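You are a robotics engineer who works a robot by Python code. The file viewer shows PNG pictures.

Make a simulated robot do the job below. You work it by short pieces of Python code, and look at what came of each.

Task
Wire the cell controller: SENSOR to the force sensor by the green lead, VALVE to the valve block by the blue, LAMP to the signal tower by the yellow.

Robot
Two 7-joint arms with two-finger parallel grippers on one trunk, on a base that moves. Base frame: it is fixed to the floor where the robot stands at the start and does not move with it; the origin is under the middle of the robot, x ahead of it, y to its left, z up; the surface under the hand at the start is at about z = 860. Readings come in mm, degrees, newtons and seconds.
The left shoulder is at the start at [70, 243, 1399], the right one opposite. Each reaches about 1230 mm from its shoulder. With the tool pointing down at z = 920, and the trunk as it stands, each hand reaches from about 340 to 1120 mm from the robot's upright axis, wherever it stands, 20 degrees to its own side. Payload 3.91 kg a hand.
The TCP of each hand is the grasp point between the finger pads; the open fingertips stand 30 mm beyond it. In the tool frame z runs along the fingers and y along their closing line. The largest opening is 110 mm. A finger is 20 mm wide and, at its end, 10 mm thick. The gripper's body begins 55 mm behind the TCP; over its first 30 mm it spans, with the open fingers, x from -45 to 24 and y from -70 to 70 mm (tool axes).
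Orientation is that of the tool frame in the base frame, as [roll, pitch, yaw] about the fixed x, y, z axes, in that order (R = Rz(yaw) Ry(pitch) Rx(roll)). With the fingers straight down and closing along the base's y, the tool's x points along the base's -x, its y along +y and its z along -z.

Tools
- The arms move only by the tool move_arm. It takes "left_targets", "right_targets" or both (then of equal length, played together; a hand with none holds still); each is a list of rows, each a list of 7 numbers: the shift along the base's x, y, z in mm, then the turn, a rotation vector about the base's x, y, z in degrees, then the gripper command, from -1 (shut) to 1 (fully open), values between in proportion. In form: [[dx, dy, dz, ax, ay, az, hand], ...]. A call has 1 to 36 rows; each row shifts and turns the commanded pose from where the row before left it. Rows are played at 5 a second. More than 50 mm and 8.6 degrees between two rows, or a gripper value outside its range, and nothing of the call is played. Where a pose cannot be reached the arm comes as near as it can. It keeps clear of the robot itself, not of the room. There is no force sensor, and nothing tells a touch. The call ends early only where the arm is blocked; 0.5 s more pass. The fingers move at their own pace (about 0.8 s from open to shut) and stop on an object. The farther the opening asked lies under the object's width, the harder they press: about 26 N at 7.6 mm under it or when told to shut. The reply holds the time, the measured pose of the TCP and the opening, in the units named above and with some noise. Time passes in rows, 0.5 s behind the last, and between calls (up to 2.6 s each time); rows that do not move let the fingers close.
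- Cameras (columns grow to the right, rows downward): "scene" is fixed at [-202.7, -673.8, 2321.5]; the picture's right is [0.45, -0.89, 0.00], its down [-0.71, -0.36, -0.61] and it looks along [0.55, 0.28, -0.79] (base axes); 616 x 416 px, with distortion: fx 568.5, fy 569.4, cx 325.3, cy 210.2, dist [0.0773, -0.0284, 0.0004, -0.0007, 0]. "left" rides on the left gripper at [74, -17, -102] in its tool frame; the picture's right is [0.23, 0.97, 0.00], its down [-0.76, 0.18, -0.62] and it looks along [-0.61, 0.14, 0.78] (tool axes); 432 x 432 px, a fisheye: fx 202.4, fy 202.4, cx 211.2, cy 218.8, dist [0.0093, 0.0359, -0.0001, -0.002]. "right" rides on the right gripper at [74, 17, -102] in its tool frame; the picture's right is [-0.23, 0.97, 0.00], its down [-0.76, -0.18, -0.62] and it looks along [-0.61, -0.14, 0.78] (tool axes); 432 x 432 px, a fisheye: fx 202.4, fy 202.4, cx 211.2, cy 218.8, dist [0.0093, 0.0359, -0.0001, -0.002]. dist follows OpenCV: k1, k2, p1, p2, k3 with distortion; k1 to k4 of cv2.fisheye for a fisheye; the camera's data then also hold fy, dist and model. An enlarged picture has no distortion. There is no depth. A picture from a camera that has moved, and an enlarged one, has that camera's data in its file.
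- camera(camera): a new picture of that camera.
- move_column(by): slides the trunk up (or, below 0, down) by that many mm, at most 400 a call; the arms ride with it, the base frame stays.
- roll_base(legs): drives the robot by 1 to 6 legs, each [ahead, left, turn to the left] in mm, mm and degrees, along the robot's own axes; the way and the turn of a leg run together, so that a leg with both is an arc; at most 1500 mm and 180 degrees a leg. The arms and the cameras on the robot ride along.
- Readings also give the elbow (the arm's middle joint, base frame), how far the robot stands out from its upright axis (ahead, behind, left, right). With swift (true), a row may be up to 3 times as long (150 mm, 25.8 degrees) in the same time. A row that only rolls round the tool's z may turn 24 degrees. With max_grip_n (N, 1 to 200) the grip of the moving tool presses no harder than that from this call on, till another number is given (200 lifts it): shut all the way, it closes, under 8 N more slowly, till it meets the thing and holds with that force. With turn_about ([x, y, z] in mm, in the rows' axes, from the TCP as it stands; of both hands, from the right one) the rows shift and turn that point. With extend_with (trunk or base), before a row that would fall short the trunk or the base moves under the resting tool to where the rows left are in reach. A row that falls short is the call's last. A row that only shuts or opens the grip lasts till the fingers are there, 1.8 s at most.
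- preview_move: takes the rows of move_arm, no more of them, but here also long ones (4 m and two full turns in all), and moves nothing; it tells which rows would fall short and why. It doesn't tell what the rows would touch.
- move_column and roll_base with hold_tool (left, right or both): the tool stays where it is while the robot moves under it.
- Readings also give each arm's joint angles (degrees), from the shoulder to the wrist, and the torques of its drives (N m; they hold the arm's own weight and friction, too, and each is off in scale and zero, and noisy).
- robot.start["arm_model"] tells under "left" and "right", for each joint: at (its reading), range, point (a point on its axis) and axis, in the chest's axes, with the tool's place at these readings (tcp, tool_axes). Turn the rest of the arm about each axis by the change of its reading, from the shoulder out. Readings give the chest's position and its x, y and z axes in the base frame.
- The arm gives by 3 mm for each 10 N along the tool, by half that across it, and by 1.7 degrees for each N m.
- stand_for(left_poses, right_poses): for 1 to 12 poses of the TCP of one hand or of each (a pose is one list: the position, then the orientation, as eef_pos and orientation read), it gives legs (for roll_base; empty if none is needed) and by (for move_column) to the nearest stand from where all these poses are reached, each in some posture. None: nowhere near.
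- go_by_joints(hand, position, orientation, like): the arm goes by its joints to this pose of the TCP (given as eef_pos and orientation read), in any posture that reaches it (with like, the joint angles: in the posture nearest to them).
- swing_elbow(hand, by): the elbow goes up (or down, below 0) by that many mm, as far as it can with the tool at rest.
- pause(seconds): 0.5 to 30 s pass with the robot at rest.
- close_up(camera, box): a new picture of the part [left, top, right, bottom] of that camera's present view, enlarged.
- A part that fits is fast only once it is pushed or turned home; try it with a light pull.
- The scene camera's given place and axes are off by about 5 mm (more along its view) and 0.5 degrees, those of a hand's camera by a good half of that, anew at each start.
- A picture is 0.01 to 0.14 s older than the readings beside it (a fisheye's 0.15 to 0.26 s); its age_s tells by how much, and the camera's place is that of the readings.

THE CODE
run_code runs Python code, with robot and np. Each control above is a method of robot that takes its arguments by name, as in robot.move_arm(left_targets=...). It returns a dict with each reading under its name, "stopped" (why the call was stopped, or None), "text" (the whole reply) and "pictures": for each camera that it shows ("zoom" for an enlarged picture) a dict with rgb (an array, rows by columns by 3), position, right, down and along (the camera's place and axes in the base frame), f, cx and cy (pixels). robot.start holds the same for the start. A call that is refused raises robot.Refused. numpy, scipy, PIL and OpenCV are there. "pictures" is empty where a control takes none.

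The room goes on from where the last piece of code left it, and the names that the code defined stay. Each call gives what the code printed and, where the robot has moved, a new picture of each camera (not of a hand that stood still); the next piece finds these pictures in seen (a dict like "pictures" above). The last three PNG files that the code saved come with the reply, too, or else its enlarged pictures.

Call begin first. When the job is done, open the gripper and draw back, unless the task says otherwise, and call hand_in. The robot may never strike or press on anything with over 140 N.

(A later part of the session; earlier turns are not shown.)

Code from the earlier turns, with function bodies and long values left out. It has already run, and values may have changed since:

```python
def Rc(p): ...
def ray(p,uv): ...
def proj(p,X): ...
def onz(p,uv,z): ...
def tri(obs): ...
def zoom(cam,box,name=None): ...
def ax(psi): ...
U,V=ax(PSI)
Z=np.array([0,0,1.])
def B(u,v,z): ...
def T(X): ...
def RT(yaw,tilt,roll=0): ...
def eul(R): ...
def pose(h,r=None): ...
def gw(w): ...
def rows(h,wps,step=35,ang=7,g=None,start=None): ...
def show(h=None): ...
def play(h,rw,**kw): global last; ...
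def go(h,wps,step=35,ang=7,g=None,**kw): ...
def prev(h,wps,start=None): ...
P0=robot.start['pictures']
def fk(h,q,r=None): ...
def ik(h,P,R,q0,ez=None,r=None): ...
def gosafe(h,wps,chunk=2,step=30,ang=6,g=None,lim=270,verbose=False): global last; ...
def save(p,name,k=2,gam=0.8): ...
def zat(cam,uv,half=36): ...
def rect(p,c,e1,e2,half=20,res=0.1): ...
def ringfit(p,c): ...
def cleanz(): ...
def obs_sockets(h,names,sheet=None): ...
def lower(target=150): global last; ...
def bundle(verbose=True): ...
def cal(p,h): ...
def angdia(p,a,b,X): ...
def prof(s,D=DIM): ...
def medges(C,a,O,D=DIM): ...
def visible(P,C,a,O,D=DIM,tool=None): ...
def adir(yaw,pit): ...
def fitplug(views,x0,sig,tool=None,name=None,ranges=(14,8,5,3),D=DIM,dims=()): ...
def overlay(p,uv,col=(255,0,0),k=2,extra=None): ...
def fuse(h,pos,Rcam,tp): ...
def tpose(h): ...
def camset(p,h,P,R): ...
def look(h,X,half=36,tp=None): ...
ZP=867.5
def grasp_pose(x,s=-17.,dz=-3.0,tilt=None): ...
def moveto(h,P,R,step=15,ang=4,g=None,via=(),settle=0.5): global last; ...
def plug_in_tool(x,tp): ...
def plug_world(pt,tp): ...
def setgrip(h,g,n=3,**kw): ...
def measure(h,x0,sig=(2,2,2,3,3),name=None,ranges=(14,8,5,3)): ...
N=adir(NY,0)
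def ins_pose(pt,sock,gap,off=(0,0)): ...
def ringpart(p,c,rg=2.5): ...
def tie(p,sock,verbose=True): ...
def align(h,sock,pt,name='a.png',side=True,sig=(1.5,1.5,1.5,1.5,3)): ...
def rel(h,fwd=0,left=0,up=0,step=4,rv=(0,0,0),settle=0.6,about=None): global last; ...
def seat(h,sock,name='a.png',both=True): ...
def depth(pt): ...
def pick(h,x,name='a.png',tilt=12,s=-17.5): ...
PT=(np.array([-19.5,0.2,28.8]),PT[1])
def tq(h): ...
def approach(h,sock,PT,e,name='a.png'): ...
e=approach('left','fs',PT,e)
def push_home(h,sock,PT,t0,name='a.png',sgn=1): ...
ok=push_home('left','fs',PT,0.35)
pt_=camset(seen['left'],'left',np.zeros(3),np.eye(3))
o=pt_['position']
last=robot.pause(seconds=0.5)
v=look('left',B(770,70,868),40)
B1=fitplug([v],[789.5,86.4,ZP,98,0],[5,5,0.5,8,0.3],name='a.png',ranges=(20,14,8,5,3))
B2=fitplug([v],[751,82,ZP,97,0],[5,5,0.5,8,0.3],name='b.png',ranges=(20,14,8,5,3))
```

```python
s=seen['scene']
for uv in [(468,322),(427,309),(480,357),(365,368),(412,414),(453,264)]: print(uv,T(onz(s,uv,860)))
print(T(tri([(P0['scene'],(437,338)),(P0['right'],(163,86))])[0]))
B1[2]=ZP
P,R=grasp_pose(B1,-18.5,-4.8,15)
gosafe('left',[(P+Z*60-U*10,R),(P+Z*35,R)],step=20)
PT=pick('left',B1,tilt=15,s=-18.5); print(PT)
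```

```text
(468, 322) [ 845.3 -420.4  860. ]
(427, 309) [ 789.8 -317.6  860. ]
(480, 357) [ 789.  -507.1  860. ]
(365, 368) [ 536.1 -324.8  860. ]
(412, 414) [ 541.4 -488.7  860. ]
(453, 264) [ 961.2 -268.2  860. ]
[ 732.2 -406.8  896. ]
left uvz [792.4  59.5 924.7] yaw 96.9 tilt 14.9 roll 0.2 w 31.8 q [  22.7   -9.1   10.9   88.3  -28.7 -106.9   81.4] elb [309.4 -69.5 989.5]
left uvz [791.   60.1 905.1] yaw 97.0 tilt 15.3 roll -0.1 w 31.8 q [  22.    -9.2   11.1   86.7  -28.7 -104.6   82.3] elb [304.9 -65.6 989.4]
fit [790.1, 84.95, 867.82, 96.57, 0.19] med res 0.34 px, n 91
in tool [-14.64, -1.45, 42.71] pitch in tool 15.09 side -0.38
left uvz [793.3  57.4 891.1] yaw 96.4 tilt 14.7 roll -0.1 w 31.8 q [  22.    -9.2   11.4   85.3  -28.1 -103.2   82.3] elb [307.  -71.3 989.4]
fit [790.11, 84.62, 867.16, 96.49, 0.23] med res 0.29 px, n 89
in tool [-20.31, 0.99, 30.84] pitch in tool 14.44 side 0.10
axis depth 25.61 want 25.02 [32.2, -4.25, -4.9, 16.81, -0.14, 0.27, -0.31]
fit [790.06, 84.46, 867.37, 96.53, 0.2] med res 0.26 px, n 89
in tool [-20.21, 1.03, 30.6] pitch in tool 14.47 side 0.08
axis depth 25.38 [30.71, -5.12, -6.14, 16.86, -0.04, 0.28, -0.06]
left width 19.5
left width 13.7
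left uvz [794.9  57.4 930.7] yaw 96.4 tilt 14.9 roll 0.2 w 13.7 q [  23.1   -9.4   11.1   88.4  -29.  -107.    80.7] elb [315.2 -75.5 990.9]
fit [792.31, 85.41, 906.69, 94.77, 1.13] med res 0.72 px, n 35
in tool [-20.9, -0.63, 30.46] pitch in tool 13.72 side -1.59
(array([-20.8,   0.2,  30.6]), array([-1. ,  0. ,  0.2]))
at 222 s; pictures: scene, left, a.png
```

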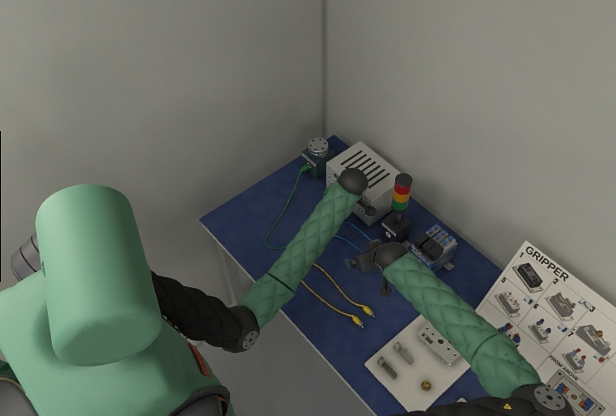

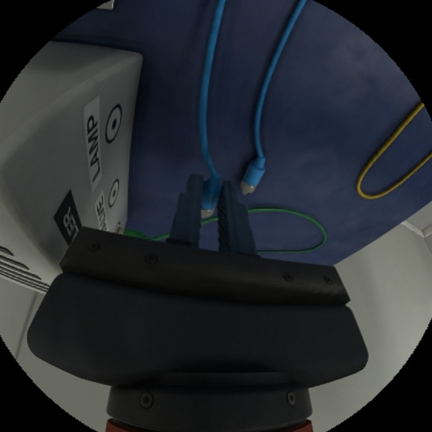

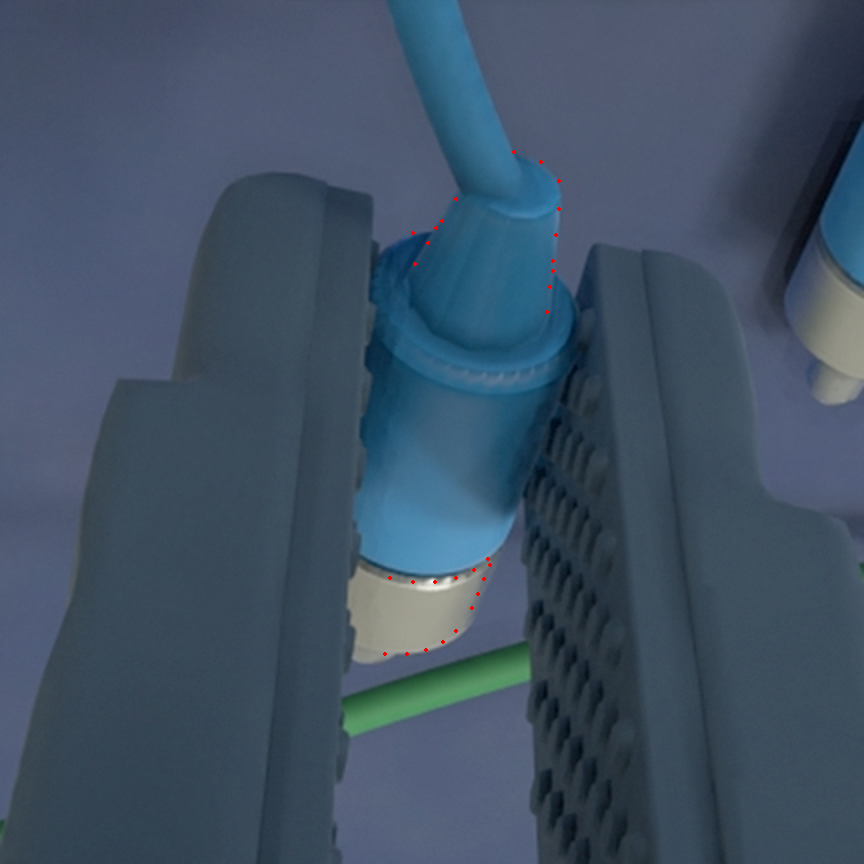

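```python
gosafe('right',[(B(720,-330,1020),RT(72,38)),(B(745,-375,965),RT(74,38))],step=25)
P,R=ins_pose(PT,'vb',32)
ok=gosafe('left',[(B(775,20,960),RT(85,15)),(B(765,-110,960),RT(40,15))],step=20,ang=6)
```

```text
right uvz [ 744.6 -372.7  967.1] yaw 73.4 tilt 38.2 roll 0.0 w 109.7 q [  74.5   46.7 -108.   100.7   90.4  -27.6  -27.5] elb [ 445.1 -845.7 1356.4]
left uvz [ 765.5 -111.   960.4] yaw 40.0 tilt 14.7 roll -0.3 w 13.7 q [  16.8   -6.    -9.7   98.5  -14.5 -105.5   46.2] elb [258.9 -53.9 968.5]
at 232 s; pictures: scene, right, left
```

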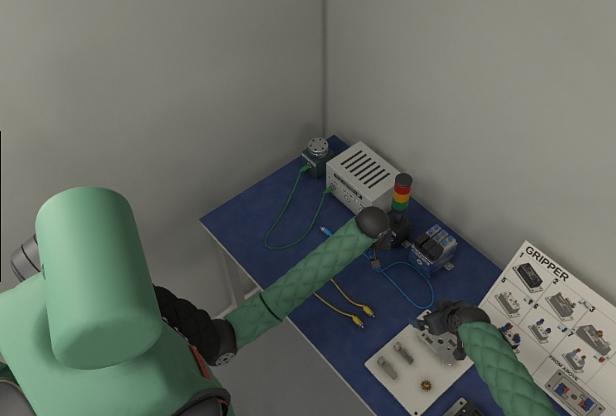

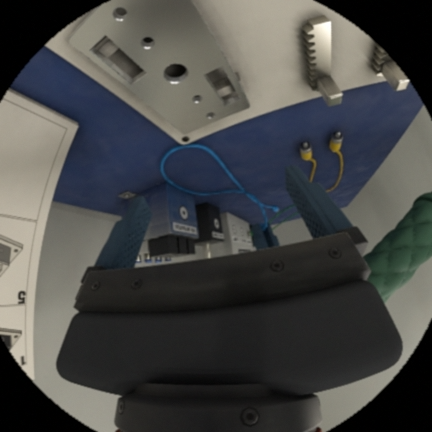

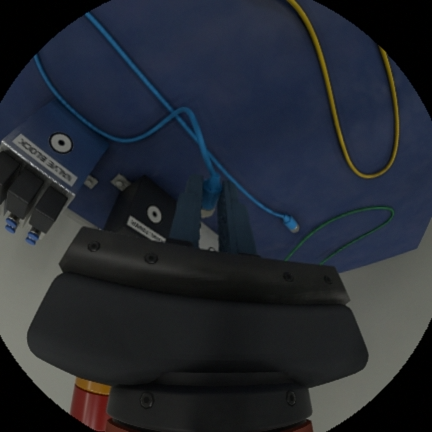

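```python
ok=gosafe('left',[(B(750,-200,960),RT(5,15)),(P-N*25+Z*8,R)],step=20,ang=6)
if ok:
    moveto('left',P,R,step=10)
    x,ptn,e=align('left','vb',PT,'b.png')
```

```text
left uvz [ 781.6 -216.   936.3] yaw -0.9 tilt 14.6 roll 0.1 w 13.7 q [ 19.6  -2.9 -20.8  92.9  -0.8 -98.1  20.5] elb [283.  -31.7 973.2]
left uvz [ 807.2 -218.1  927.2] yaw -0.4 tilt 14.6 roll -0.2 w 13.7 q [ 21.6  -3.4 -20.2  88.7  -0.6 -95.8  20.5] elb [303.9 -38.1 982. ]
tie shift [0.34, 0.05, 0.53] 51 0.03
tie shift [0.33, -0.55, -0.96] 120 0.13
fit [836.82, -218.04, 902.87, -0.69, 0.01] med res 0.39 px, n 67
tip: gap 22.47 left 0.02 up -0.87 | yaw -0.12 pitch 0.01 | in tool [-21.6, 0.32, 31.65] 14.6
at 237 s; pictures: scene, left, b.png
```

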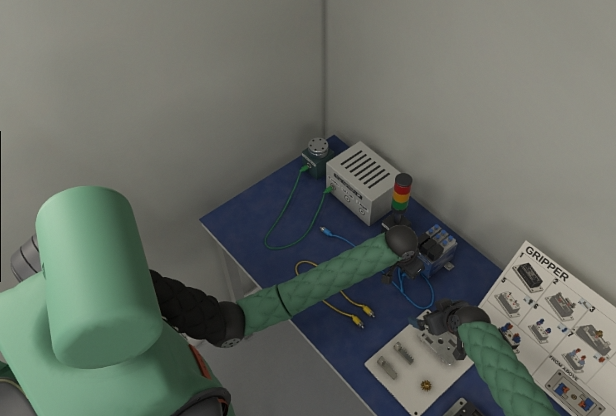

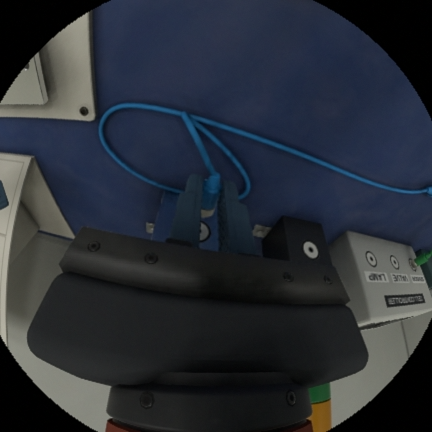

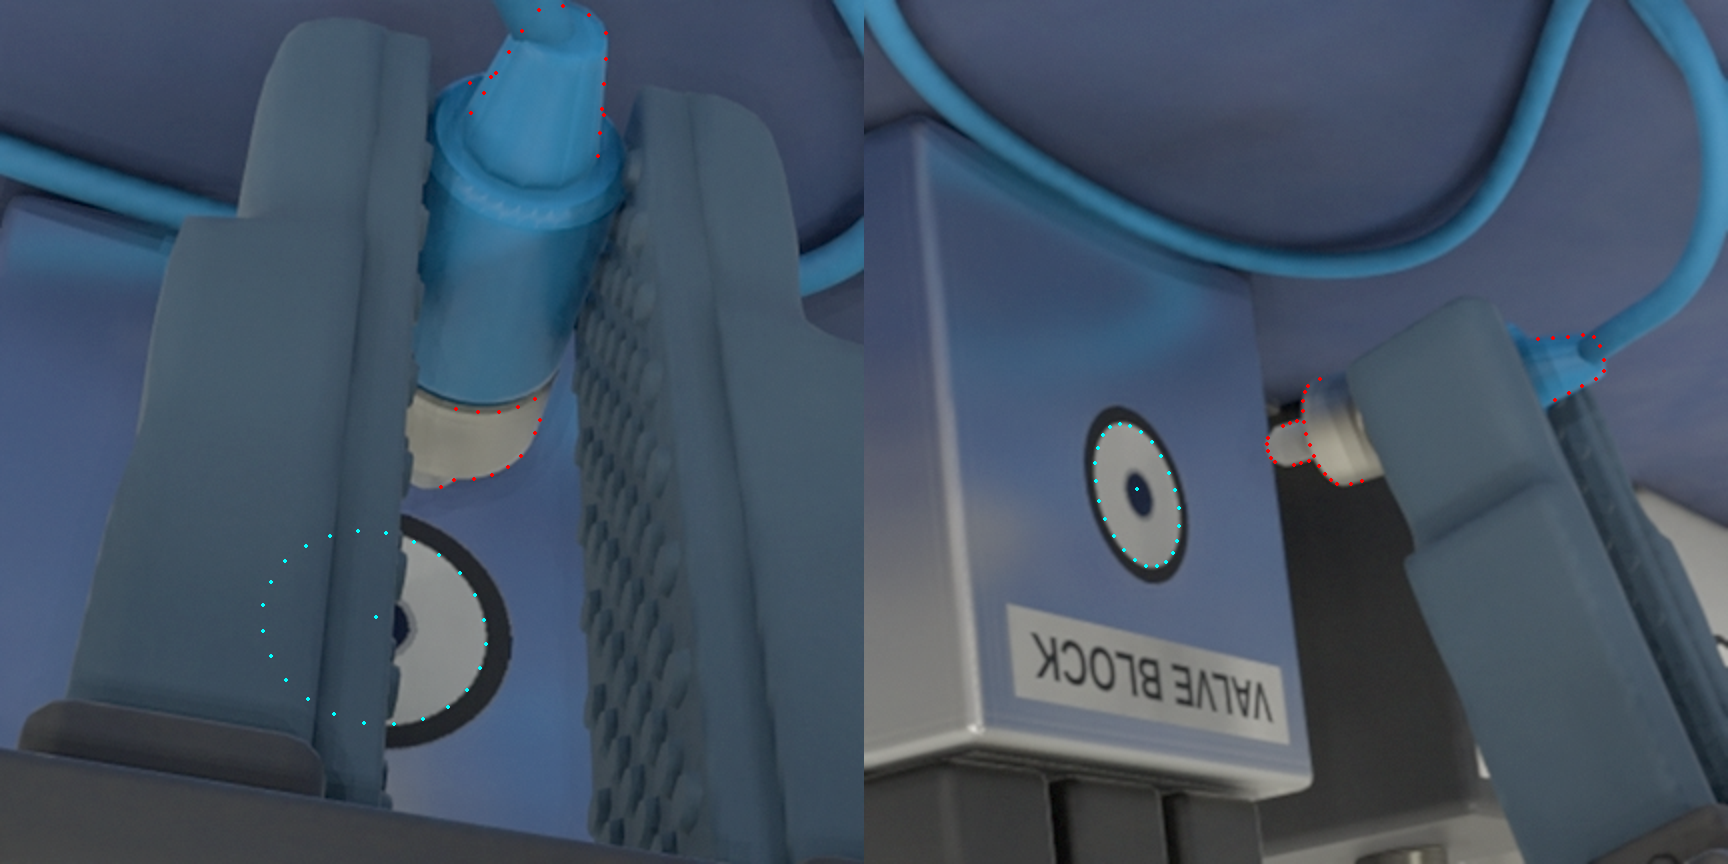

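```python
PT=(np.array([-21.3,0.25,31.3]),PT[1])
t0=tq('left')
e=approach('left','vb',PT,e)
```

```text
tie shift [-0.15, -1.09, -0.37] 44 0.03
tie shift [0.31, -0.56, -1.01] 117 0.12
fit [851.97, -217.67, 903.29, -0.86, -0.0] med res 0.29 px, n 66
tip: gap 7.33 left 0.52 up -0.45 | yaw -0.29 pitch -0.00 | in tool [-22.19, 0.41, 32.37] 14.6
tie shift [0.04, -0.74, -0.07] 50 0.03
tie shift [0.27, -0.56, -1.1] 105 0.12
fit [857.74, -219.47, 903.35, -0.85, 0.56] med res 0.42 px, n 70
tip: gap 1.54 left -1.23 up -0.31 | yaw -0.28 pitch 0.56 | in tool [-22.08, 0.37, 32.26] 14.1
tie shift [0.01, -0.07, 0.01] 50 0.03
tie shift [0.4, -0.66, -1.13] 102 0.16
fit [857.42, -219.09, 903.61, -0.8, 0.61] med res 0.35 px, n 71
tip: gap 1.87 left -0.84 up -0.03 | yaw -0.23 pitch 0.61 | in tool [-21.81, 0.31, 31.94] 14.0
tq free [32.08, -10.61, 1.28, 16.87, 0.06, 0.43, -0.44]
tie shift [0.13, -0.59, 0.07] 45 0.03
tie shift [0.45, -0.71, -1.17] 92 0.15
fit [861.92, -218.5, 903.91, -0.84, 0.21] med res 0.62 px, n 69
tip: gap -2.62 left -0.21 up 0.20 | yaw -0.27 pitch 0.21 | in tool [-22.2, 0.49, 32.7] 14.1
tq [34.11, -8.28, 1.65, 15.19, -0.42, 1.3, -0.39]
at 243 s; pictures: scene, left, a.png
```

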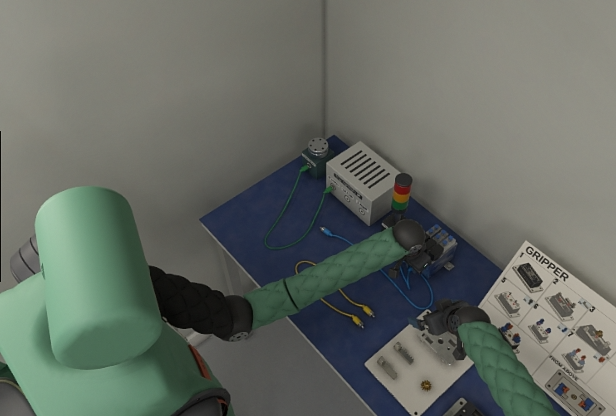

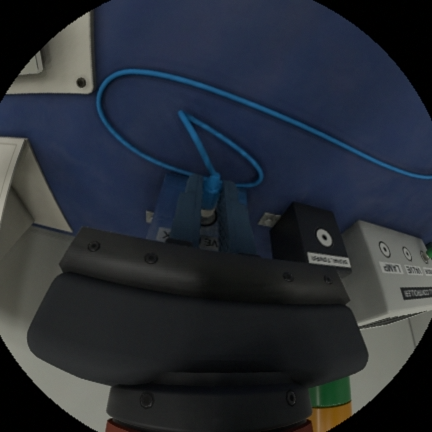

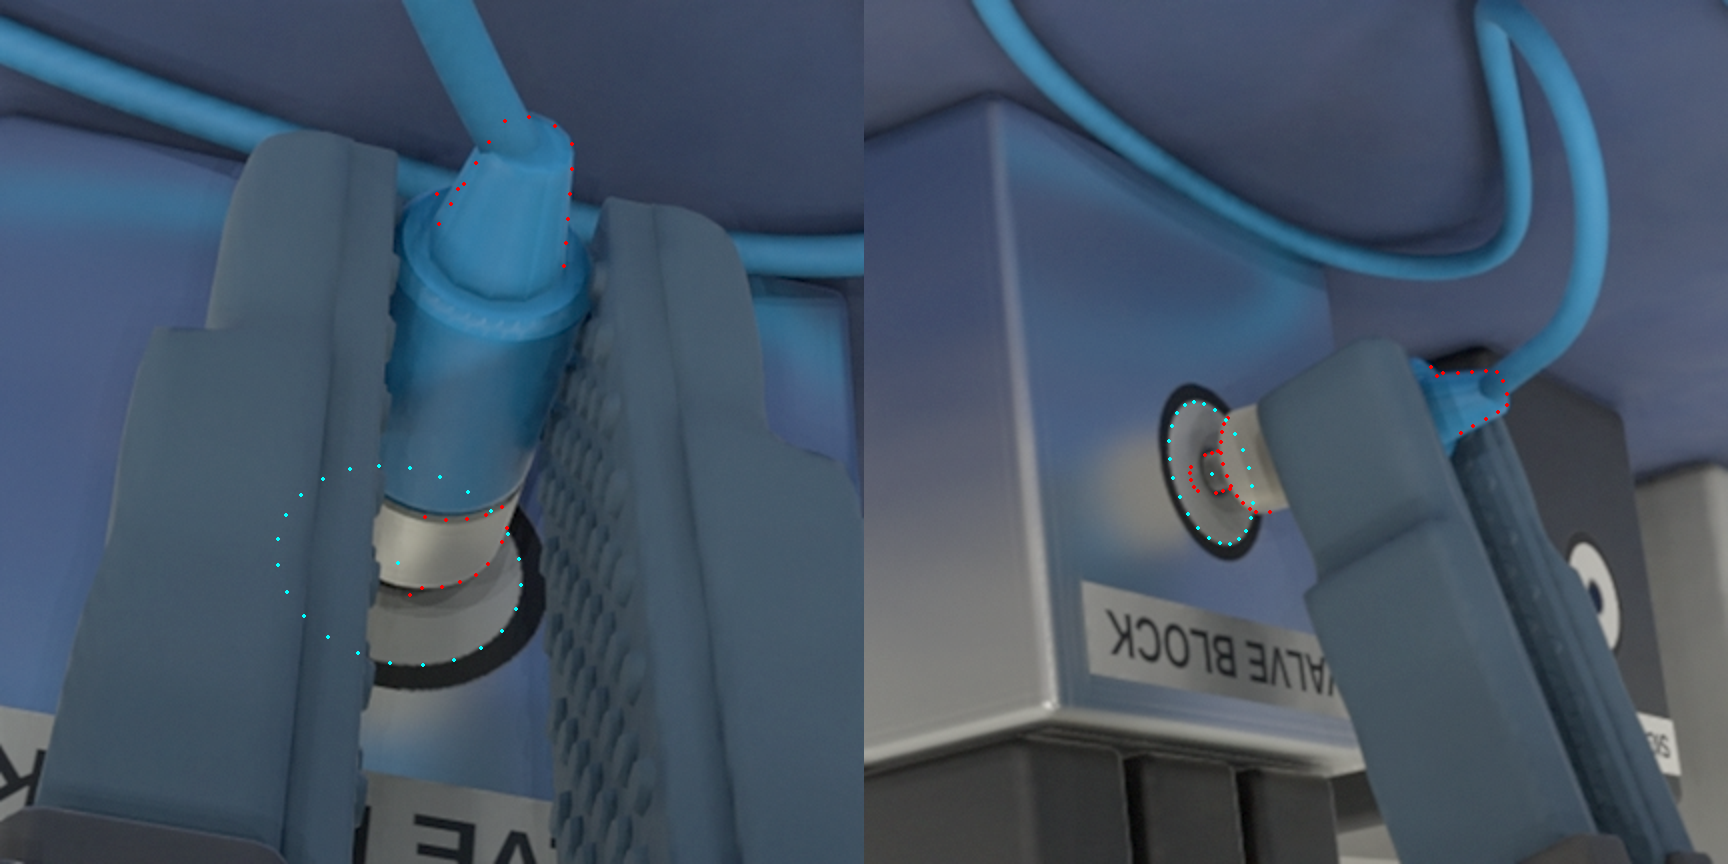

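```python
ok=push_home('left','vb',PT,0.35); print(ok)
if ok:
    setgrip('left',gw(32),3); rel('left',-15,0,30,step=8); seat('left','vb','b.png')
```

```text
tie shift [0.46, -1.03, 0.41] 46 0.03
tie shift [0.41, -0.68, -1.15] 85 0.14
fit [863.43, -218.63, 904.04, -1.02, 0.19] med res 0.47 px, n 66
tip: gap -4.13 left -0.35 up 0.33 | yaw -0.45 pitch 0.19 | in tool [-22.21, 0.36, 32.48] 14.0
   push 1.64 None
tie shift [-0.0, -0.3, -0.05] 35 0.03
tie shift [0.34, -0.6, -1.08] 92 0.13
fit [867.03, -218.6, 904.24, -0.77, 0.4] med res 0.78 px, n 66
tip: gap -7.74 left -0.25 up 0.56 | yaw -0.20 pitch 0.40 | in tool [-21.43, 0.31, 31.6] 13.8
   push 1.52 None
tie shift [0.32, -1.05, 0.22] 36 0.02
tie shift [0.3, -0.57, -1.05] 83 0.13
fit [867.1, -218.62, 904.55, -0.25, 0.16] med res 0.67 px, n 67
tip: gap -7.81 left -0.18 up 0.83 | yaw 0.32 pitch 0.16 | in tool [-20.96, 0.28, 31.17] 13.8
   push 2.98 None
tie shift [0.09, -1.37, -0.11] 37 0.02
tie shift [0.26, -0.55, -1.05] 83 0.12
fit [867.1, -218.63, 904.65, -0.6, 0.5] med res 0.53 px, n 67
tip: gap -7.81 left -0.25 up 0.98 | yaw -0.03 pitch 0.50 | in tool [-20.92, 0.24, 30.95] 13.1
   push 4.42 None
tie shift [0.45, -1.28, 0.34] 36 0.03
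tie shift [0.46, -0.72, -1.19] 85 0.12
fit [867.03, -218.72, 904.69, -0.64, 1.87] med res 0.51 px, n 68
tip: gap -7.73 left -0.35 up 1.24 | yaw -0.07 pitch 1.87 | in tool [-20.69, 0.12, 30.47] 12.7
   pull -0.35
tie shift [0.36, -1.43, 0.2] 38 0.02
tie shift [0.31, -0.28, -0.22] 83 0.1
fit [867.13, -218.61, 904.56, -0.6, 0.57] med res 0.74 px, n 66
tip: gap -7.84 left -0.24 up 0.91 | yaw -0.03 pitch 0.57 | in tool [-20.95, 0.28, 31.02] 13.1
   push 3.42
   rest 0.88
True
left width 31.6
tie shift [0.29, -0.96, 0.2] 87 0.11
tie shift [1.26, -0.96, -0.41] 92 0.16
fit [867.75, -218.59, 903.83, -0.86, 0.39] med res 0.88 px, n 179
collar gap 0.54
at 256 s; pictures: scene, left, a.png, b.png
```

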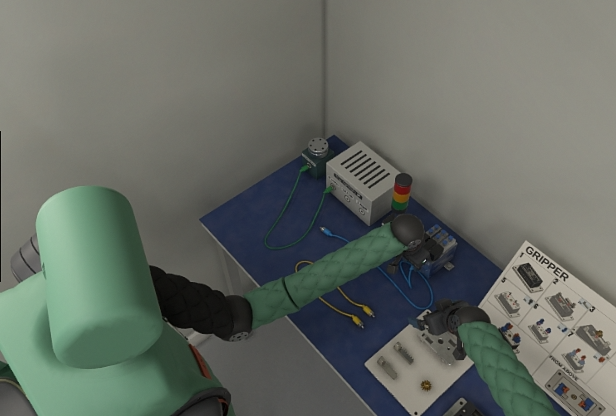

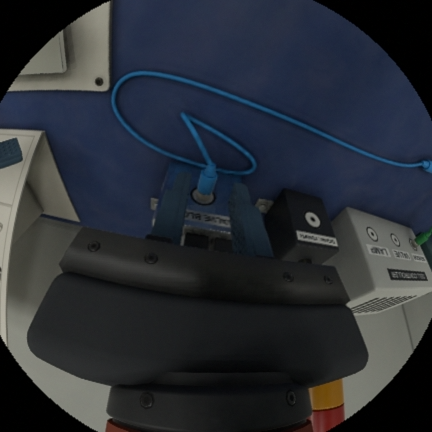

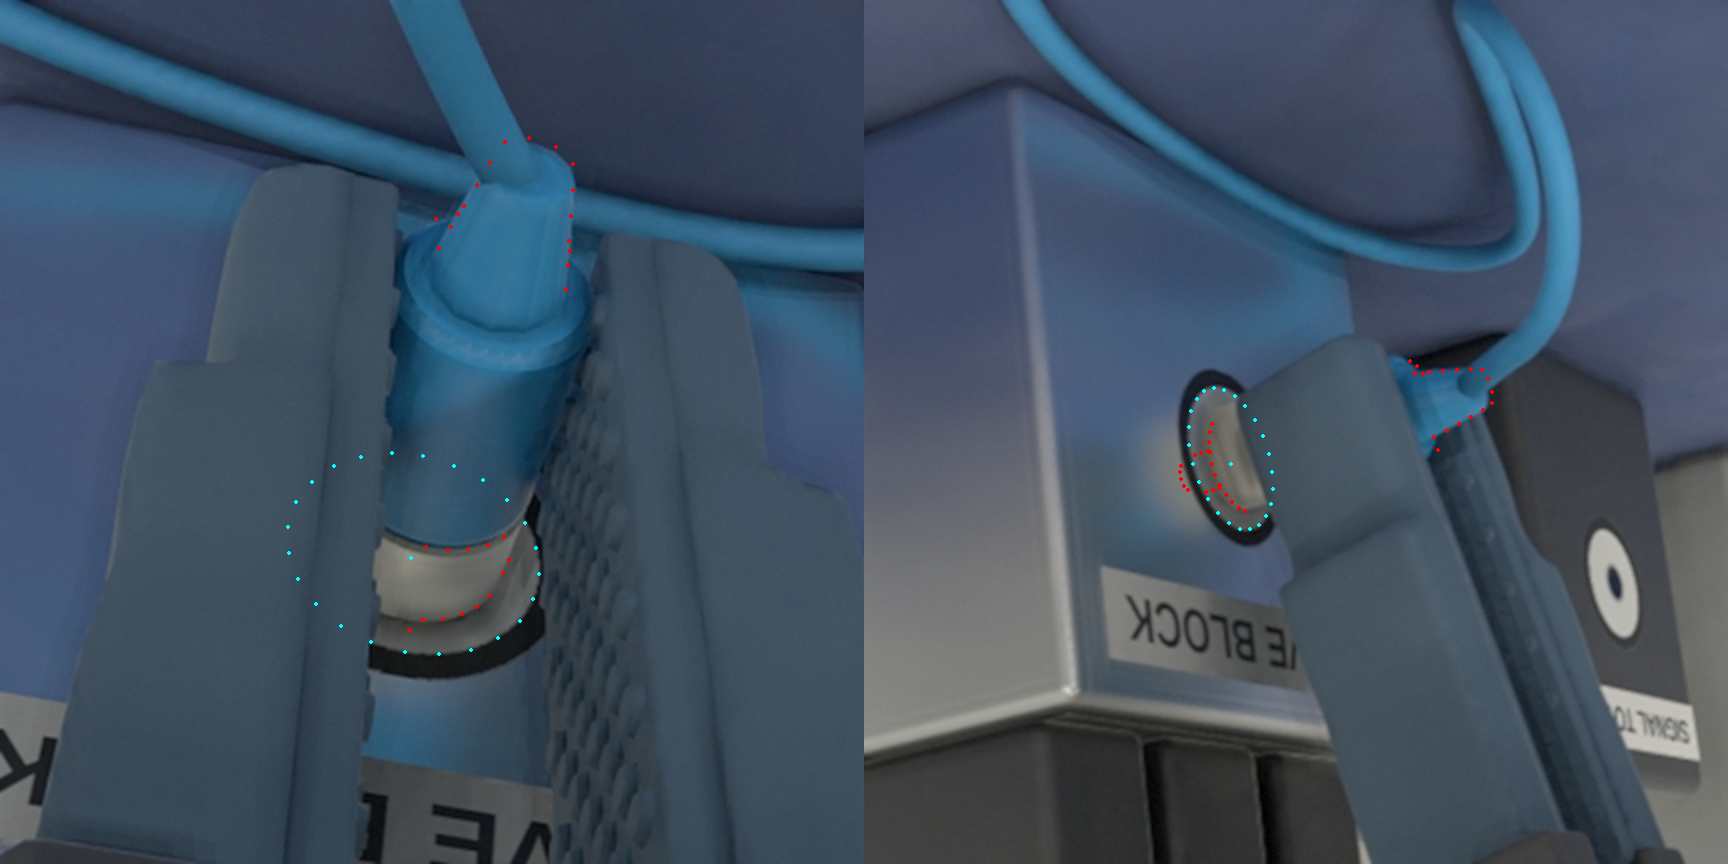

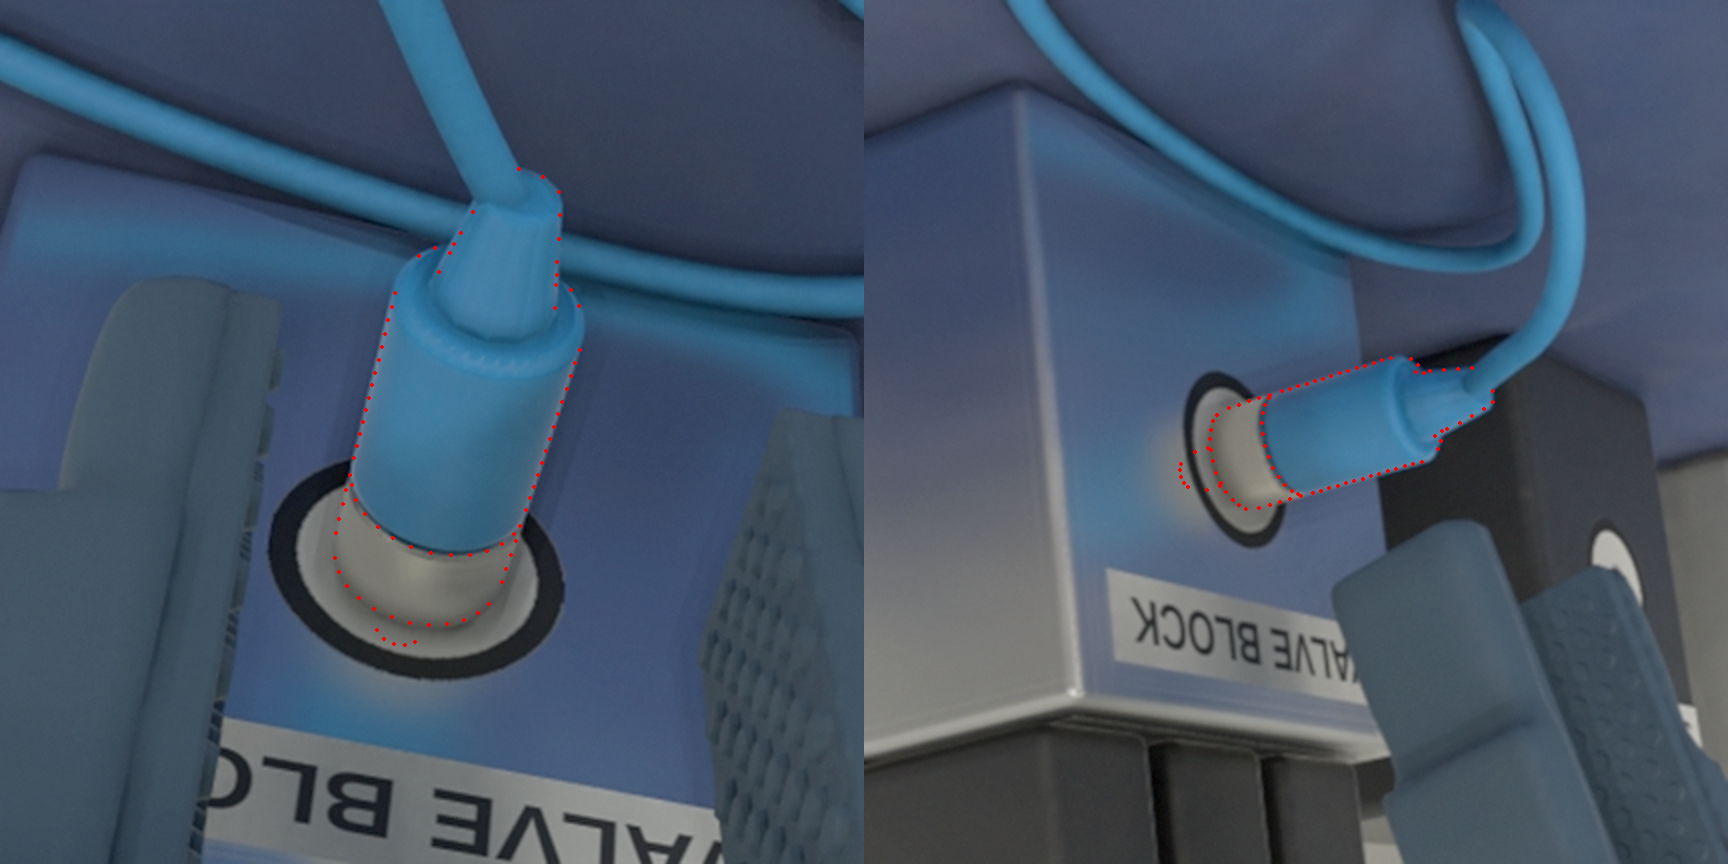

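```python
gosafe('left',[(B(780,-200,985),RT(0,15)),(B(750,-60,975),RT(50,15)),(B(752,55,940),RT(96.5,15))],step=25,ang=7)
last=robot.pause(seconds=0.6)
B2[2]=ZP
v=look('left',B(*B2[:3])-adir(B2[3],0)*15)
B2=fitplug([v],B2,[5,5,0.5,8,0.3],name='a.png',ranges=(25,14,8,5,3)); cleanz()
```

```text
left uvz [753.7  54.7 940.9] yaw 96.6 tilt 15.1 roll 0.3 w 31.6 q [  19.1   -9.1    9.3   94.9  -28.4 -110.    80.5] elb [279.1 -71.2 978.5]
fit [751.6, 81.58, 868.21, 96.99, 0.11] med res 0.27 px, n 93
at 264 s; pictures: scene, left, a.png
```

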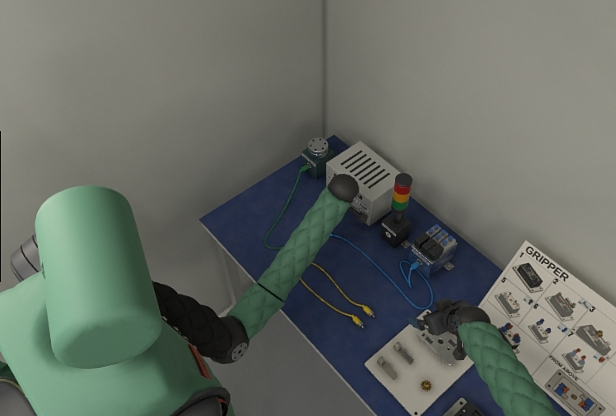

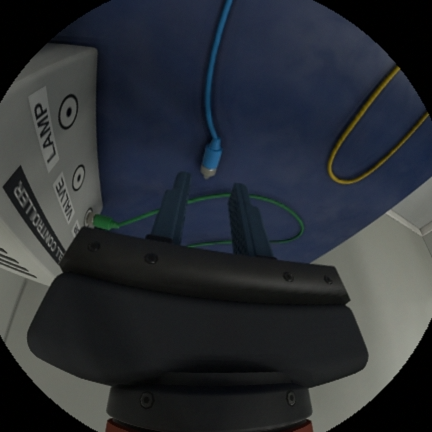

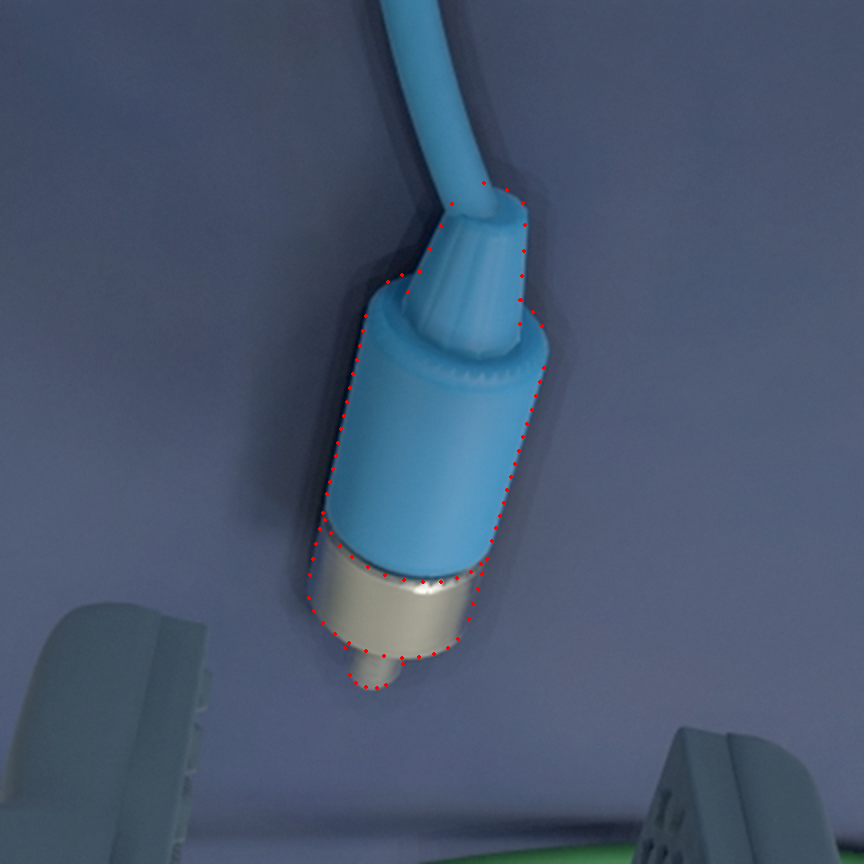

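```python
B2[2]=ZP
PT=pick('left',B2,tilt=15.5,s=-18.5); print(PT)
if 12<last['left_width']<16:
    P,R=ins_pose(PT,'V',32)
    ok=gosafe('left',[(B(765,85,942),RT(50,15)),(P-N*20+Z*8,R)],step=20,ang=6)
    if ok:
        moveto('left',P,R,step=10)
        gosafe('right',[(B(745,-280,990),RT(75,38)),(B(755,-120,985),RT(76,38)),(B(760,-70,948),RT(78,38))],step=25)
        last=robot.pause(seconds=0.6)
        x,ptn,e=align('left','V',PT,'b.png')
```

```text
left uvz [753.8  55.4 905.5] yaw 97.1 tilt 15.7 roll -0.1 w 31.6 q [  18.    -8.7    9.3   92.1  -27.8 -106.4   82.6] elb [271.9 -65.7 973.1]
fit [751.34, 80.39, 868.31, 97.01, 0.28] med res 0.29 px, n 90
in tool [-13.53, -0.02, 43.05] pitch in tool 15.38 side -0.05
left uvz [753.1  53.5 892.3] yaw 97.0 tilt 15.7 roll -0.2 w 31.6 q [  17.7   -8.9    9.4   90.9  -27.8 -105.    83.2] elb [266.  -65.8 972.5]
fit [750.42, 81.09, 867.91, 96.94, 0.4] med res 0.31 px, n 88
in tool [-20.0, 0.07, 31.22] pitch in tool 15.33 side -0.09
axis depth 25.74 want 25.09 [27.61, -3.45, -3.44, 16.8, 0.11, 0.23, -0.35]
fit [751.48, 80.93, 869.02, 96.9, 0.3] med res 0.27 px, n 89
in tool [-20.19, 0.78, 30.94] pitch in tool 15.29 side -0.09
axis depth 25.42 [29.43, -4.0, -4.44, 16.15, 0.05, 0.48, -0.45]
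left width 20.1
left width 13.6
left uvz [755.5  52.9 930.7] yaw 97.0 tilt 15.5 roll -0.3 w 13.6 q [  18.9   -9.2    9.3   93.9  -28.4 -108.7   81.6] elb [277.4 -72.4 977.5]
fit [752.6, 80.5, 906.54, 96.06, 1.49] med res 0.58 px, n 33
in tool [-20.29, -0.36, 30.95] pitch in tool 13.98 side -0.97
(array([-20.8,   0.2,  30.9]), array([-1. ,  0. ,  0.3]))
left uvz [788.3  99.  937.4] yaw -0.8 tilt 15.1 roll -0.1 w 13.7 q [ 16.3  14.2  -3.8  96.5  14.5 -96.1   4.7] elb [253.6 140.6 978.9]
left uvz [811.1  98.  926.3] yaw -0.3 tilt 15.3 roll 0.4 w 13.7 q [ 18.2  13.8  -4.4  92.8  13.7 -94.1   4.8] elb [272.7 136.9 983.9]
right uvz [762.5 -69.8 947.4] yaw 78.1 tilt 37.6 roll -0.1 w 109.7 q [  73.5   18.  -107.8   86.5   79.1  -29.3   -7.9] elb [ 563.7 -610.3 1310.1]
tie shift [-0.3, 1.02, -0.32] 41 0.02
tie shift [0.63, -0.19, 0.54] 120 0.13
fit [840.55, 100.7, 901.65, -0.51, 0.56] med res 0.31 px, n 67
tip: gap 21.79 left 2.80 up -2.61 | yaw 0.06 pitch 0.56 | in tool [-21.07, 0.43, 32.3] 14.8
at 287 s; pictures: scene, right, left, a.png, b.png
```

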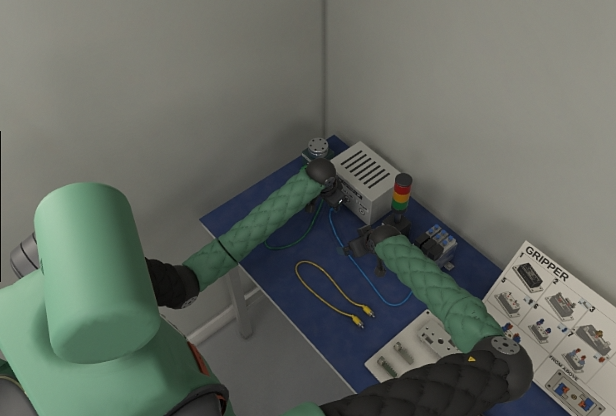

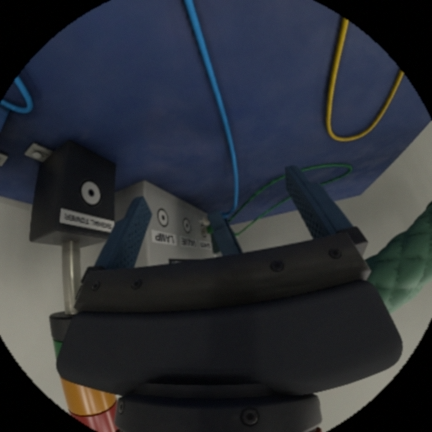

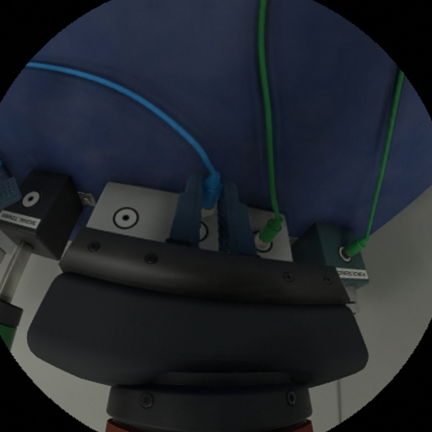

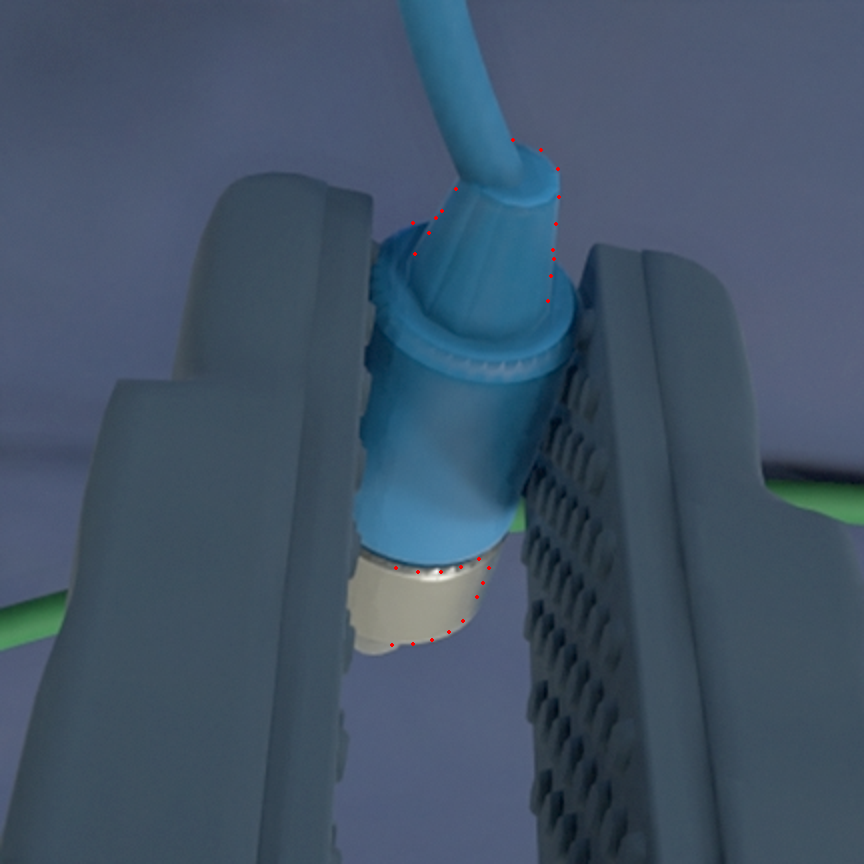

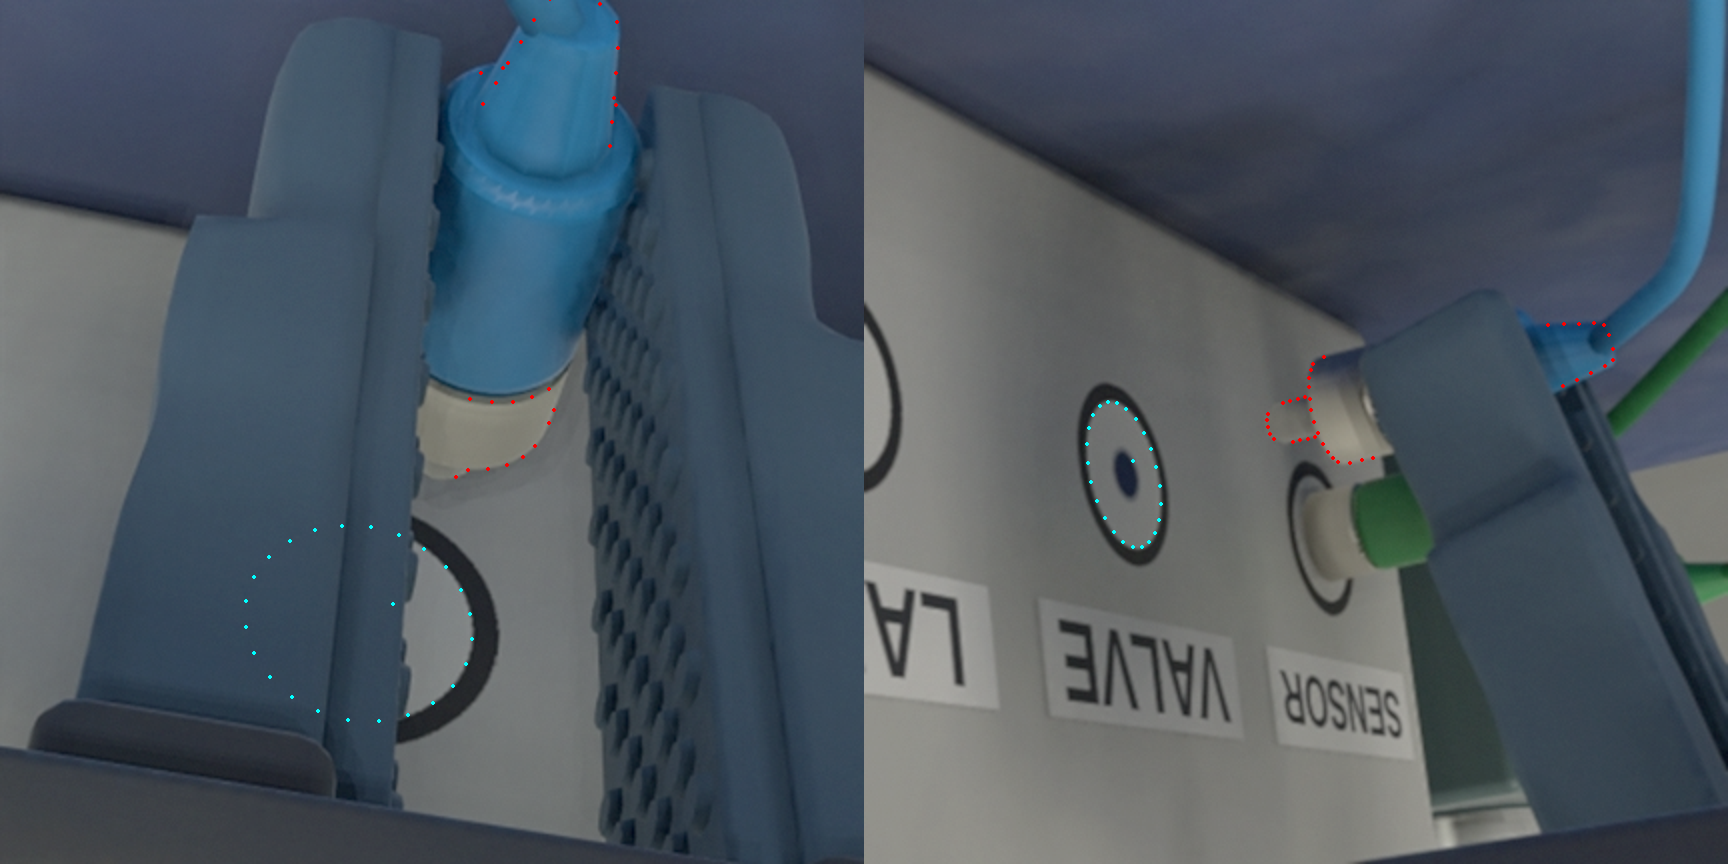

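```python
PT=(np.array([-20.9,0.25,31.8]),PT[1])
e=approach('left','V',PT,e)
```

```text
tie shift [0.29, -0.31, 0.35] 50 0.03
tie shift [0.76, -0.19, 0.76] 116 0.14
fit [855.13, 95.87, 904.6, -0.73, 0.62] med res 0.33 px, n 72
tip: gap 7.16 left -1.92 up 0.35 | yaw -0.16 pitch 0.62 | in tool [-20.71, 0.26, 31.66] 14.7
tie shift [0.04, 0.46, 0.12] 40 0.03
tie shift [0.46, -0.07, 0.64] 110 0.15
fit [860.5, 98.1, 904.52, -0.77, 0.62] med res 0.27 px, n 73
tip: gap 1.81 left 0.36 up 0.27 | yaw -0.20 pitch 0.62 | in tool [-21.15, 0.29, 32.41] 14.6
tq free [29.74, 7.13, 3.93, 17.72, 0.42, 0.38, -0.07]
tie shift [0.27, 0.69, 0.46] 43 0.02
tie shift [0.6, -0.12, 0.73] 94 0.14
fit [863.87, 97.64, 904.28, -0.51, 0.87] med res 0.55 px, n 71
tip: gap -1.56 left -0.03 up 0.07 | yaw 0.06 pitch 0.87 | in tool [-20.68, 0.42, 31.77] 14.2
tq [32.94, 8.5, 4.85, 17.25, -0.23, 1.19, -0.38]
at 292 s; pictures: scene, left, a.png
```

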